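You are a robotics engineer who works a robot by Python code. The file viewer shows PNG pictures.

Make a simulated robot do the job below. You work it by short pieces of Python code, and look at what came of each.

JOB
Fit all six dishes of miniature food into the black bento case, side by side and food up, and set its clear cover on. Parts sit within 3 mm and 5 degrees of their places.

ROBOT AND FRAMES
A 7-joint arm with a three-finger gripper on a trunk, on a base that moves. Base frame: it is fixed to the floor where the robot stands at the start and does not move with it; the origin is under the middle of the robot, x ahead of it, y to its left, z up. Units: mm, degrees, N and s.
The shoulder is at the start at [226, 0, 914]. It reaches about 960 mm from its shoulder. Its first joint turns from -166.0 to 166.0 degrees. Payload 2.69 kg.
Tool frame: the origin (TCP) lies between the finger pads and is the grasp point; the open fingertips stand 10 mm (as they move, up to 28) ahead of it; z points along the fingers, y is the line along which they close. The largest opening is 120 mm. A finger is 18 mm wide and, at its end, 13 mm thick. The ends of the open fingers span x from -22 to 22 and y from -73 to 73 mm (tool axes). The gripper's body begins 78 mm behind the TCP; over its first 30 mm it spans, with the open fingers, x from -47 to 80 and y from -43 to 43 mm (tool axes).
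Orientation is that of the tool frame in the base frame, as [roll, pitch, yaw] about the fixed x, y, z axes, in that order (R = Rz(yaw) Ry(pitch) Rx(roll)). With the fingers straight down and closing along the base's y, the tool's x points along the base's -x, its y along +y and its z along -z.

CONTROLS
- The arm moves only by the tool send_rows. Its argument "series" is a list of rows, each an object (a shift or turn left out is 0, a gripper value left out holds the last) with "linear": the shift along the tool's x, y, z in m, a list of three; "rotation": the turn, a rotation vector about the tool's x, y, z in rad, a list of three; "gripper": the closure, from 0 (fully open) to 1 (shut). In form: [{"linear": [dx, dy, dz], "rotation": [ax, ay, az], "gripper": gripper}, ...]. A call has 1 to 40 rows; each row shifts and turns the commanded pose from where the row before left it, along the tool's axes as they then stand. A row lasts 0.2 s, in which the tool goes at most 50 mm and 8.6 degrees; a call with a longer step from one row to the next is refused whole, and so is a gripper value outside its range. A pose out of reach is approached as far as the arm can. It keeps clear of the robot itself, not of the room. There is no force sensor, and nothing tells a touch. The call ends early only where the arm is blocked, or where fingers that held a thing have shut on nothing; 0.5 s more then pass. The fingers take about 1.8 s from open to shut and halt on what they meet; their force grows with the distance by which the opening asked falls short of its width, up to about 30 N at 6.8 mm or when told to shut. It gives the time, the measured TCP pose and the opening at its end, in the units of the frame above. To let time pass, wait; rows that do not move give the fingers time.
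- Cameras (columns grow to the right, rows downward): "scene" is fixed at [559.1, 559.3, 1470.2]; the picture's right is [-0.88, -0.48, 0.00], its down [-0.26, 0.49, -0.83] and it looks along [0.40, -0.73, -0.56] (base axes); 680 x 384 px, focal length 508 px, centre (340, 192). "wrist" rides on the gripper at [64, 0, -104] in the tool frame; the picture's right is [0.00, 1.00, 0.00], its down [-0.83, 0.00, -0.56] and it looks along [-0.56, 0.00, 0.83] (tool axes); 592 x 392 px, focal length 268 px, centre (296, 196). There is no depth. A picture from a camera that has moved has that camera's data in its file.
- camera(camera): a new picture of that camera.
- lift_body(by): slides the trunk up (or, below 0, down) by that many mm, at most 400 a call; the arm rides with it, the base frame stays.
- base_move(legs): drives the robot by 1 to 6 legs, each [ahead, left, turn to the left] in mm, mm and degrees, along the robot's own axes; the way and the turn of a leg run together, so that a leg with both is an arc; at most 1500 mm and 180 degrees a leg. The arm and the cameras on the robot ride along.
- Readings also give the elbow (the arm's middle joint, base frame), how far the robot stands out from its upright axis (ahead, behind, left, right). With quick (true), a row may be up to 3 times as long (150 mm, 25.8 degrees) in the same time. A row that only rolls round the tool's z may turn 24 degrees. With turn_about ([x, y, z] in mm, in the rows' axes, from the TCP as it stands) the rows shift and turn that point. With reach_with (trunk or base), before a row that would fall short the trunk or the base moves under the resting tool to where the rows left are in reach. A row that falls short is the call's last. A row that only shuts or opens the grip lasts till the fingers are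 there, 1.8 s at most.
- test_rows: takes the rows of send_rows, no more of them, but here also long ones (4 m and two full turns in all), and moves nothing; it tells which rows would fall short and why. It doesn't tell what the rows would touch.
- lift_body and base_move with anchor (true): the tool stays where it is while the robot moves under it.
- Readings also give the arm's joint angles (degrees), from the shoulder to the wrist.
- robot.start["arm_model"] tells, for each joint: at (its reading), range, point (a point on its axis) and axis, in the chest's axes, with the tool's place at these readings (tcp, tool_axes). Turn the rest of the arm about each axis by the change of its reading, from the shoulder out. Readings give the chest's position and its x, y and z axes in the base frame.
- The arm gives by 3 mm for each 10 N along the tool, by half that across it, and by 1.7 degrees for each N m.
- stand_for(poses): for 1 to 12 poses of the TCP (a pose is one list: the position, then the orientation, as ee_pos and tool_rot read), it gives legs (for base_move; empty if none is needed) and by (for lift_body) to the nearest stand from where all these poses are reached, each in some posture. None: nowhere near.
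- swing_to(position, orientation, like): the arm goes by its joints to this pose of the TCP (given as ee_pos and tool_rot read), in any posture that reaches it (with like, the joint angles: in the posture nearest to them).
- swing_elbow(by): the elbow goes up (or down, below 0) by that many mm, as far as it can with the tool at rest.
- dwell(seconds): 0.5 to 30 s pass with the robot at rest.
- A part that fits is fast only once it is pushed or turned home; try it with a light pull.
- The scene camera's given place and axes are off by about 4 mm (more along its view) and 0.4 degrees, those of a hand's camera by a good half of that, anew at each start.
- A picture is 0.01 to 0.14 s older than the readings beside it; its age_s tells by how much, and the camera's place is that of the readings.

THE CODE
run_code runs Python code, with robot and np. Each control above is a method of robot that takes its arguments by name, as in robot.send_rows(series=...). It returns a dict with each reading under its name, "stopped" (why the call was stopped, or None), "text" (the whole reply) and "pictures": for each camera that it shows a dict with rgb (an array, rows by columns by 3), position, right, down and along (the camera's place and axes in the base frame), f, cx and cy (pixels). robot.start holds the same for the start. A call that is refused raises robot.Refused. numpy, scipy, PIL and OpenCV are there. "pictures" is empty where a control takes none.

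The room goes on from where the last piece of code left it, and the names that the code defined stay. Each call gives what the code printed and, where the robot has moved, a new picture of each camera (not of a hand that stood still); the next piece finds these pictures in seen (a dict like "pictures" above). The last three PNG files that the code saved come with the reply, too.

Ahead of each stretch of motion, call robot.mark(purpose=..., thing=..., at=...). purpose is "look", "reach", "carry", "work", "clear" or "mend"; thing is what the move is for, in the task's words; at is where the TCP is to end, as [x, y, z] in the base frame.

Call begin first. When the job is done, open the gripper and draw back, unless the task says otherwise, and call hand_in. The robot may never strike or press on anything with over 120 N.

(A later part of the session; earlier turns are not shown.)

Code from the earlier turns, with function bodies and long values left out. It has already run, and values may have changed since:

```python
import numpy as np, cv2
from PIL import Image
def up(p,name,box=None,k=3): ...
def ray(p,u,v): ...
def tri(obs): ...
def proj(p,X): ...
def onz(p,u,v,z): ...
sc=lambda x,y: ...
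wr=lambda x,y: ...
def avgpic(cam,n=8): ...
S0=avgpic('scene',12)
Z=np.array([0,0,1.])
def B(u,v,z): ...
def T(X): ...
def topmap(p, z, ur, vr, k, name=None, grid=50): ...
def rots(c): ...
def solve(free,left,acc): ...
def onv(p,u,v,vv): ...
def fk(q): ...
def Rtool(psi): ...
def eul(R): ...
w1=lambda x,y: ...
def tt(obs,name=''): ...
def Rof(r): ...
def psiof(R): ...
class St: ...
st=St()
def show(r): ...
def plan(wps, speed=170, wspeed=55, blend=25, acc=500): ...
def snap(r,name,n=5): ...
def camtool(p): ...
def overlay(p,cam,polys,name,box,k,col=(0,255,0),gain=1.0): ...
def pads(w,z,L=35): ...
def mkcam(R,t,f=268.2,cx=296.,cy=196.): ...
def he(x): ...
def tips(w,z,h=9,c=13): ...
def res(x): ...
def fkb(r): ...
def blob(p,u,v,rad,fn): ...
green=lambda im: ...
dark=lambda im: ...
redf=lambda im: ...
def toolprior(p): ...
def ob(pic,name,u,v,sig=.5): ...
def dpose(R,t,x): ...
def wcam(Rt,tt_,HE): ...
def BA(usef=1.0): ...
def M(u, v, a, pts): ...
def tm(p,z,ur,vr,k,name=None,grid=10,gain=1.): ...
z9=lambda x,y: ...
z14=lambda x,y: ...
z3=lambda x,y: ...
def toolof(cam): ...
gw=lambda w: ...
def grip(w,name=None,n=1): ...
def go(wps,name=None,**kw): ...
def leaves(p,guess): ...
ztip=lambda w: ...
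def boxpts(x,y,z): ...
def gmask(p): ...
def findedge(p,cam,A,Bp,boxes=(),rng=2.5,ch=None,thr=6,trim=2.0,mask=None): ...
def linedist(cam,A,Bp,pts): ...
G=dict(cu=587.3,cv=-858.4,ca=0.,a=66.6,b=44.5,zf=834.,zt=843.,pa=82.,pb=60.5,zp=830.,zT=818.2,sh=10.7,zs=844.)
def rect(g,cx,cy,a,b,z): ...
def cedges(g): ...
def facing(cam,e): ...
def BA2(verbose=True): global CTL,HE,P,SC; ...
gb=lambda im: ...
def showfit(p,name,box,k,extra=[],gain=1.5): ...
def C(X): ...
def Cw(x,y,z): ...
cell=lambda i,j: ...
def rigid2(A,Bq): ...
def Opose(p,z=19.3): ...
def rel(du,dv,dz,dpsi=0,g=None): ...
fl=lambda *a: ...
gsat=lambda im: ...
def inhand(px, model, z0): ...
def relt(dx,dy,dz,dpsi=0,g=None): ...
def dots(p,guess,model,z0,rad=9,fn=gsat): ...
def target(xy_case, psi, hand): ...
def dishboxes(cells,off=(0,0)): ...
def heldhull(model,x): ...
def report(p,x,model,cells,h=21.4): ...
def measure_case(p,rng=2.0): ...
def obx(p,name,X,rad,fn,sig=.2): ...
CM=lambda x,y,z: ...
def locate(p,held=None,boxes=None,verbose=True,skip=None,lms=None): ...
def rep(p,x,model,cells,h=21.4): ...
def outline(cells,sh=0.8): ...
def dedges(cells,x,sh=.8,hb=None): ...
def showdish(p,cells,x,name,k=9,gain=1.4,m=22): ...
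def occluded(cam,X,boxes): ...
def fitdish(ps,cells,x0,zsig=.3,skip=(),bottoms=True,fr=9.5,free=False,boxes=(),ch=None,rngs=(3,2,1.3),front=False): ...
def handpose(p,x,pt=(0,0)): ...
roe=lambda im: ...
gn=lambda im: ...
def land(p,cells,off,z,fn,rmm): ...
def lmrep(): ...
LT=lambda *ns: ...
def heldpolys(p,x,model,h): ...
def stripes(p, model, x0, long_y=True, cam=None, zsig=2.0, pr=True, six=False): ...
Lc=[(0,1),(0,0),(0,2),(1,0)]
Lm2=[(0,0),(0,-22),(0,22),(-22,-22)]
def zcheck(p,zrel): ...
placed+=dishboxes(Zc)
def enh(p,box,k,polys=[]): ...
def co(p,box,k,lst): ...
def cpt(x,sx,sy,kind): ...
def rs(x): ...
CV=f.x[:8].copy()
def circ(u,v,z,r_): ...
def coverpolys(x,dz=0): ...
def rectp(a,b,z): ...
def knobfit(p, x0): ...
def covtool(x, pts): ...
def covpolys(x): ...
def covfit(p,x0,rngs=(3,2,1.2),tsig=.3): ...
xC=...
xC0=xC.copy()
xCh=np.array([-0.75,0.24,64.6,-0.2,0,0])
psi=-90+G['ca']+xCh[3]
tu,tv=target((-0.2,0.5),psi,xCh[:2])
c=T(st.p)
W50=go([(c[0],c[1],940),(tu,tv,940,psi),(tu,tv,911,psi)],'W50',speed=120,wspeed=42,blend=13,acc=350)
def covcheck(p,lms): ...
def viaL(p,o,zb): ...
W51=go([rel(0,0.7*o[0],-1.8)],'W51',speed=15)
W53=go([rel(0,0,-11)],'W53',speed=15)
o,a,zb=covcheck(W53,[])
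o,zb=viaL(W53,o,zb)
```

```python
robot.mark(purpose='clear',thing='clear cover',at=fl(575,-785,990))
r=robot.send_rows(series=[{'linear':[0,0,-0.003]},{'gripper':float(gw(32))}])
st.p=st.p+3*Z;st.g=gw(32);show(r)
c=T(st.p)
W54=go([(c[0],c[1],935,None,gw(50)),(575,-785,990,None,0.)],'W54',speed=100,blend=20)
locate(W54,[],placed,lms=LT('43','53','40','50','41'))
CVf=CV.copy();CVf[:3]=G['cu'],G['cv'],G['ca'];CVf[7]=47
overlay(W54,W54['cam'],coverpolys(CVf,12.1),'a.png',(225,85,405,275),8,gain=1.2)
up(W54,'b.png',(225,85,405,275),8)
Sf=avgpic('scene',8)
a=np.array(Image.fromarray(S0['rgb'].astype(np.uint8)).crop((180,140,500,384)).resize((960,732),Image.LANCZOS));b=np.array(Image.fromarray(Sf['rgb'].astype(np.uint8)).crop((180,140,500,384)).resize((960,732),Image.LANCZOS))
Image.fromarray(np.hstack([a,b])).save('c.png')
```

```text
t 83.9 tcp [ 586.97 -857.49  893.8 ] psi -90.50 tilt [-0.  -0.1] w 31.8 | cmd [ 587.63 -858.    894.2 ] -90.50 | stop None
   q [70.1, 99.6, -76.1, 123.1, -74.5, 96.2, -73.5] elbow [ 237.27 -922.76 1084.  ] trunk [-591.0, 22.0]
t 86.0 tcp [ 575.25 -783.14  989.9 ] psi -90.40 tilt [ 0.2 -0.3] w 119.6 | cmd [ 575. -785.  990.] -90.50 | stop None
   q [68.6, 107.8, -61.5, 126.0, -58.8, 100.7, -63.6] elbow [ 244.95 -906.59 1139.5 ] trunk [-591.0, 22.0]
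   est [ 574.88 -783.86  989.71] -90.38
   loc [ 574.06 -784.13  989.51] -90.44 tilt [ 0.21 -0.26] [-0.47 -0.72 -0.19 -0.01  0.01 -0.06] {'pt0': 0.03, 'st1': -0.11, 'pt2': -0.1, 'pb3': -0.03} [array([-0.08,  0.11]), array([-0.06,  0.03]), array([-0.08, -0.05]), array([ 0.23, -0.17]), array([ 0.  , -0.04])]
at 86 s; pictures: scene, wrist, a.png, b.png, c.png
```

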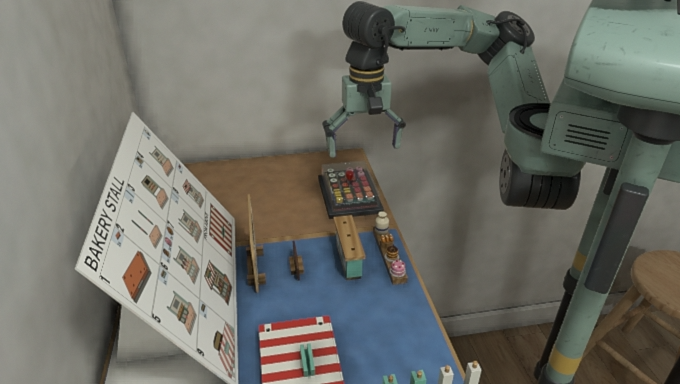

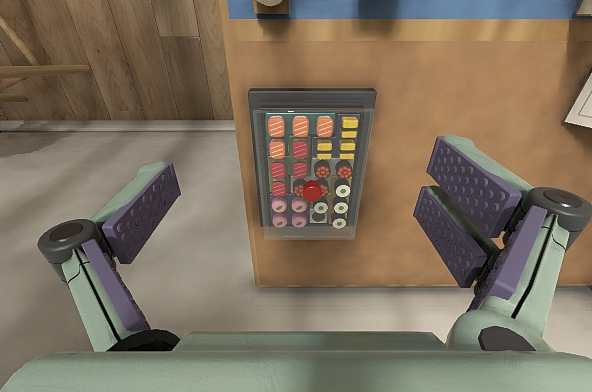

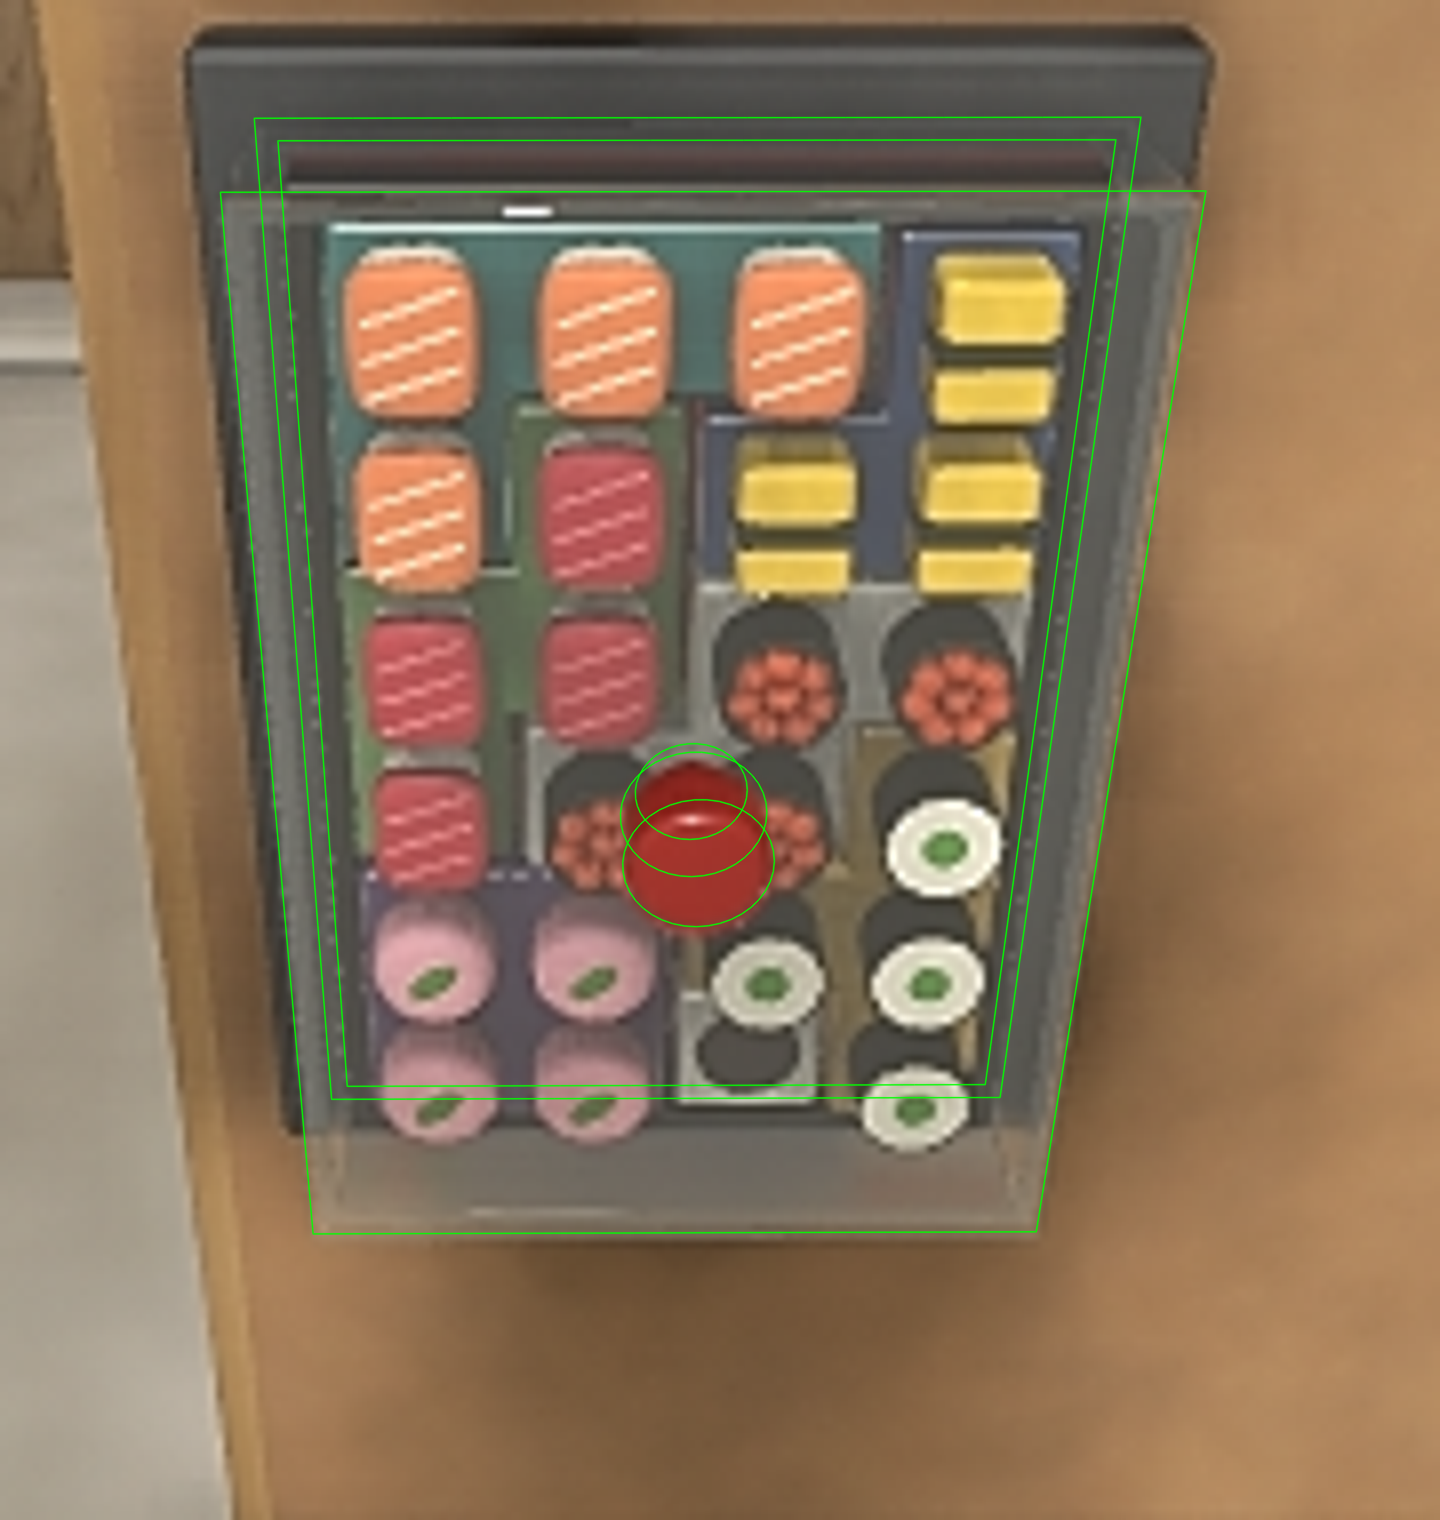

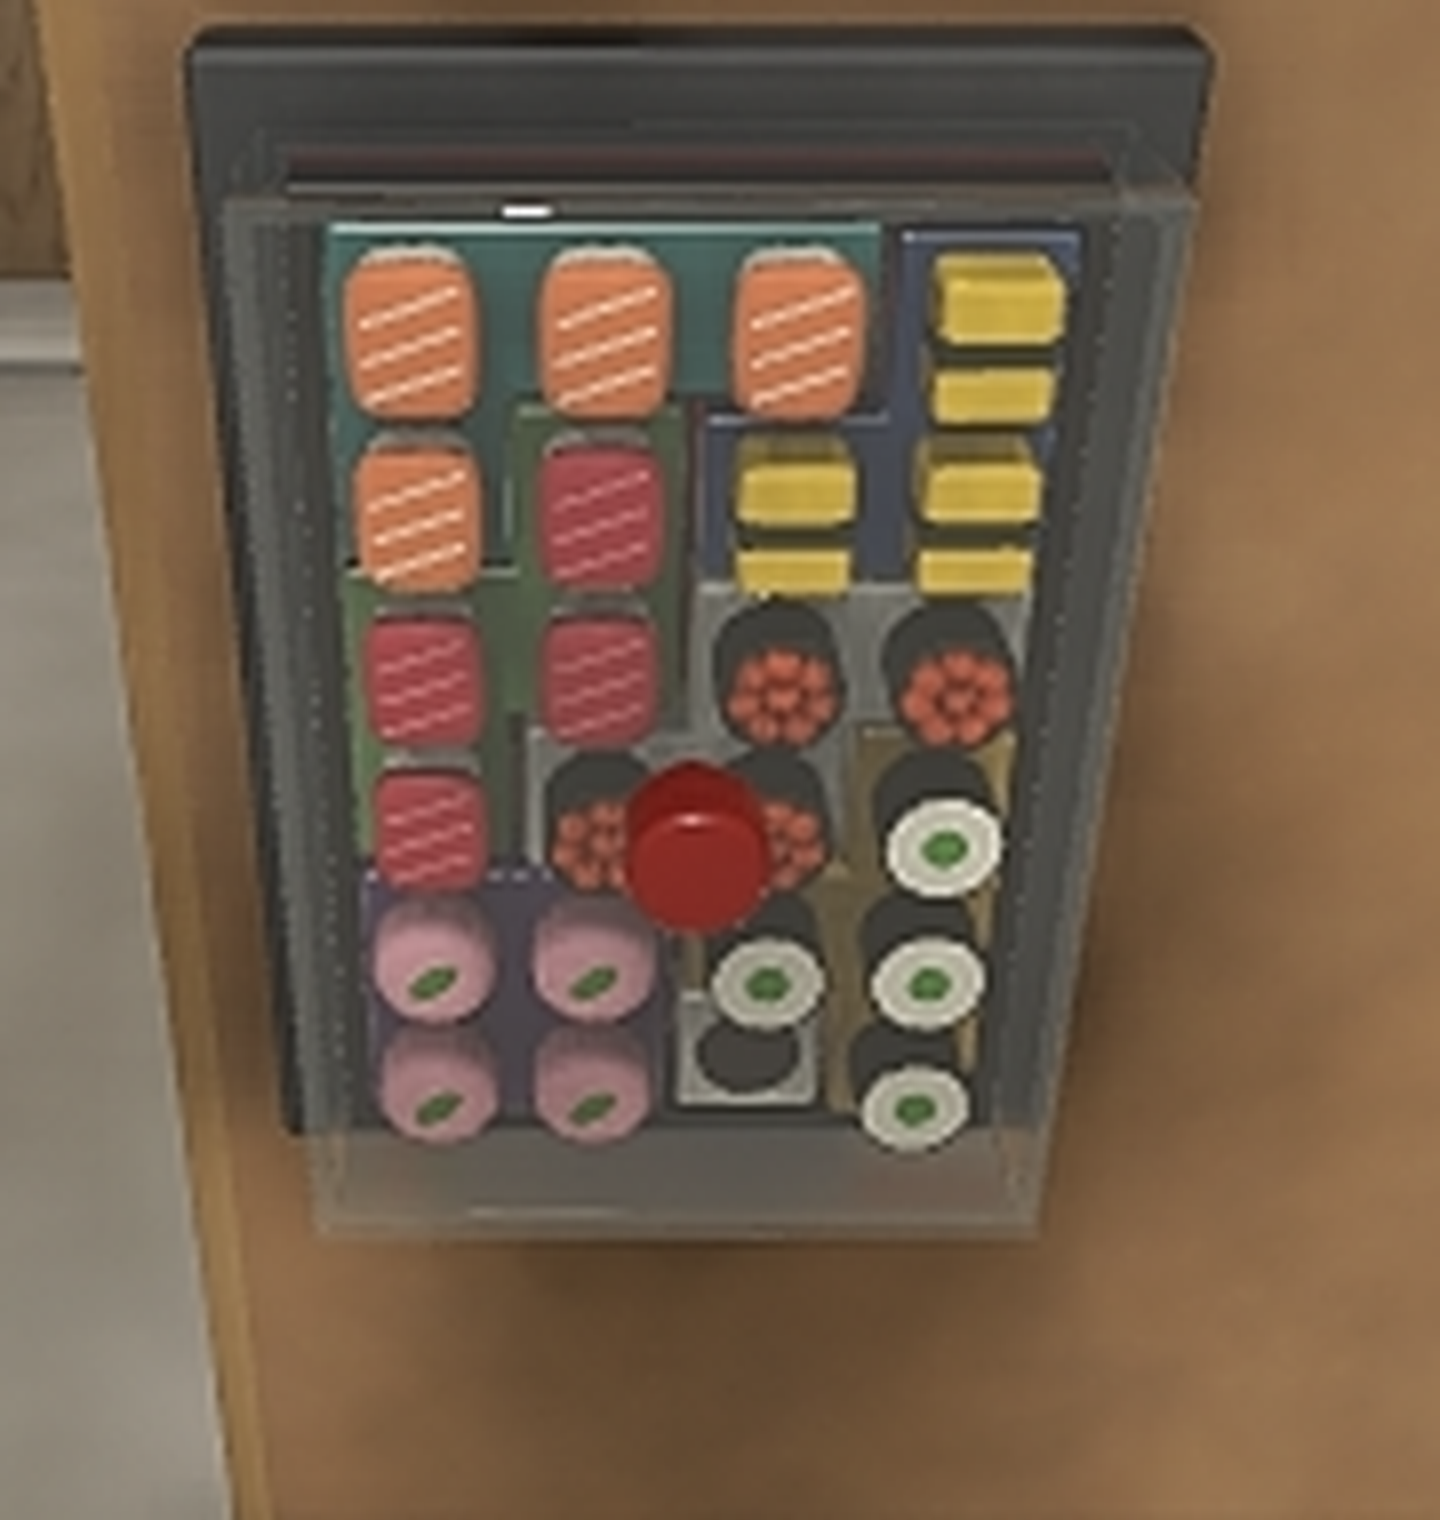

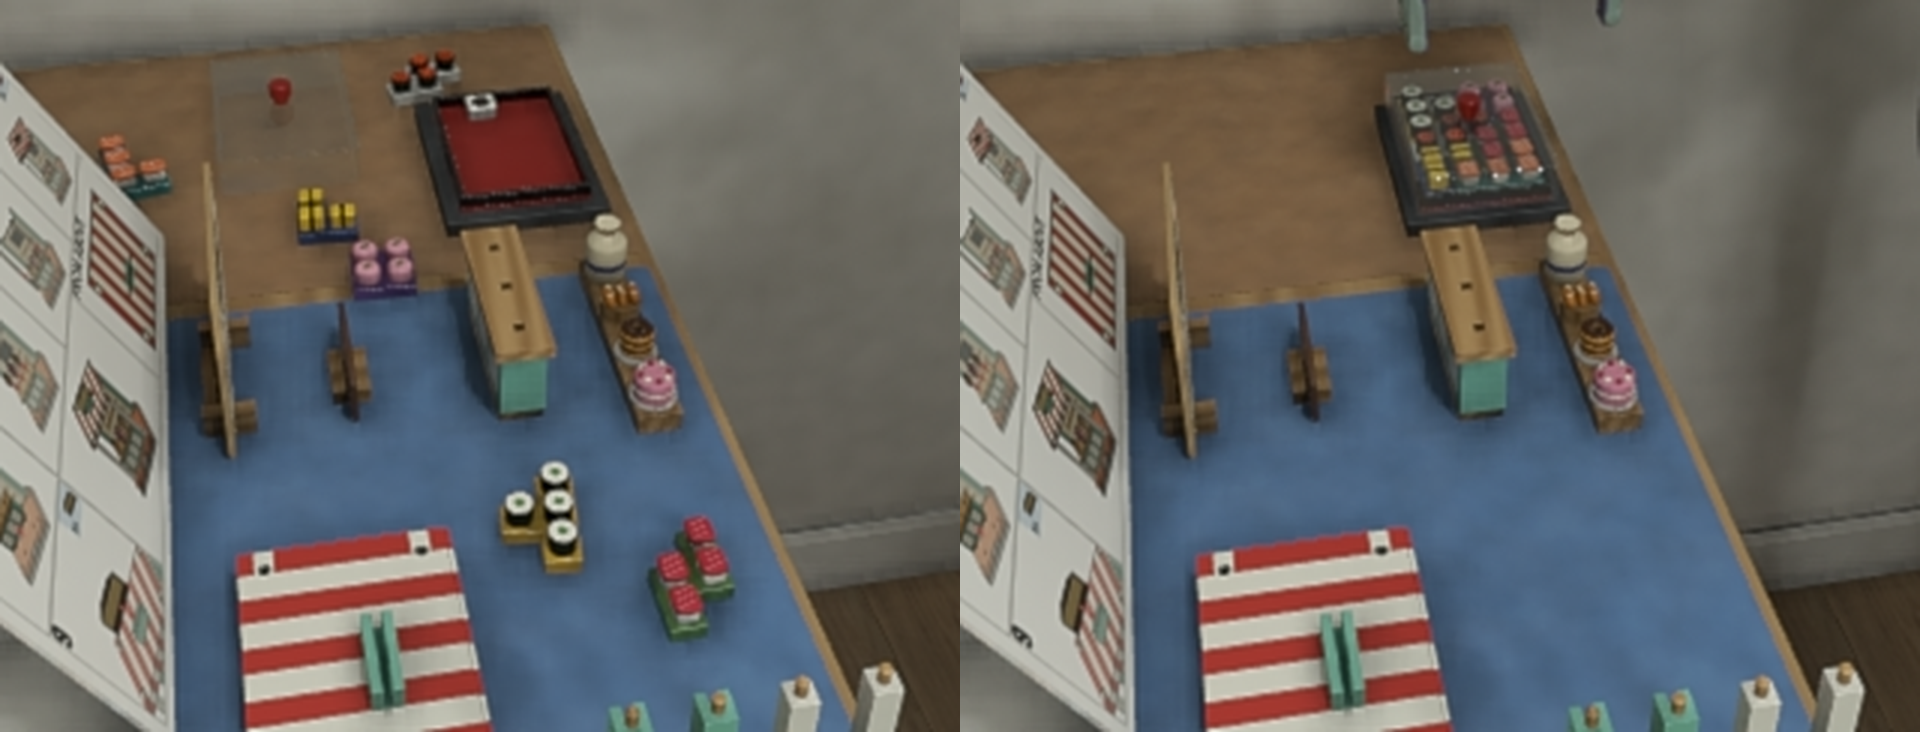

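Request:
hand_in()

```text
Handed in.
```

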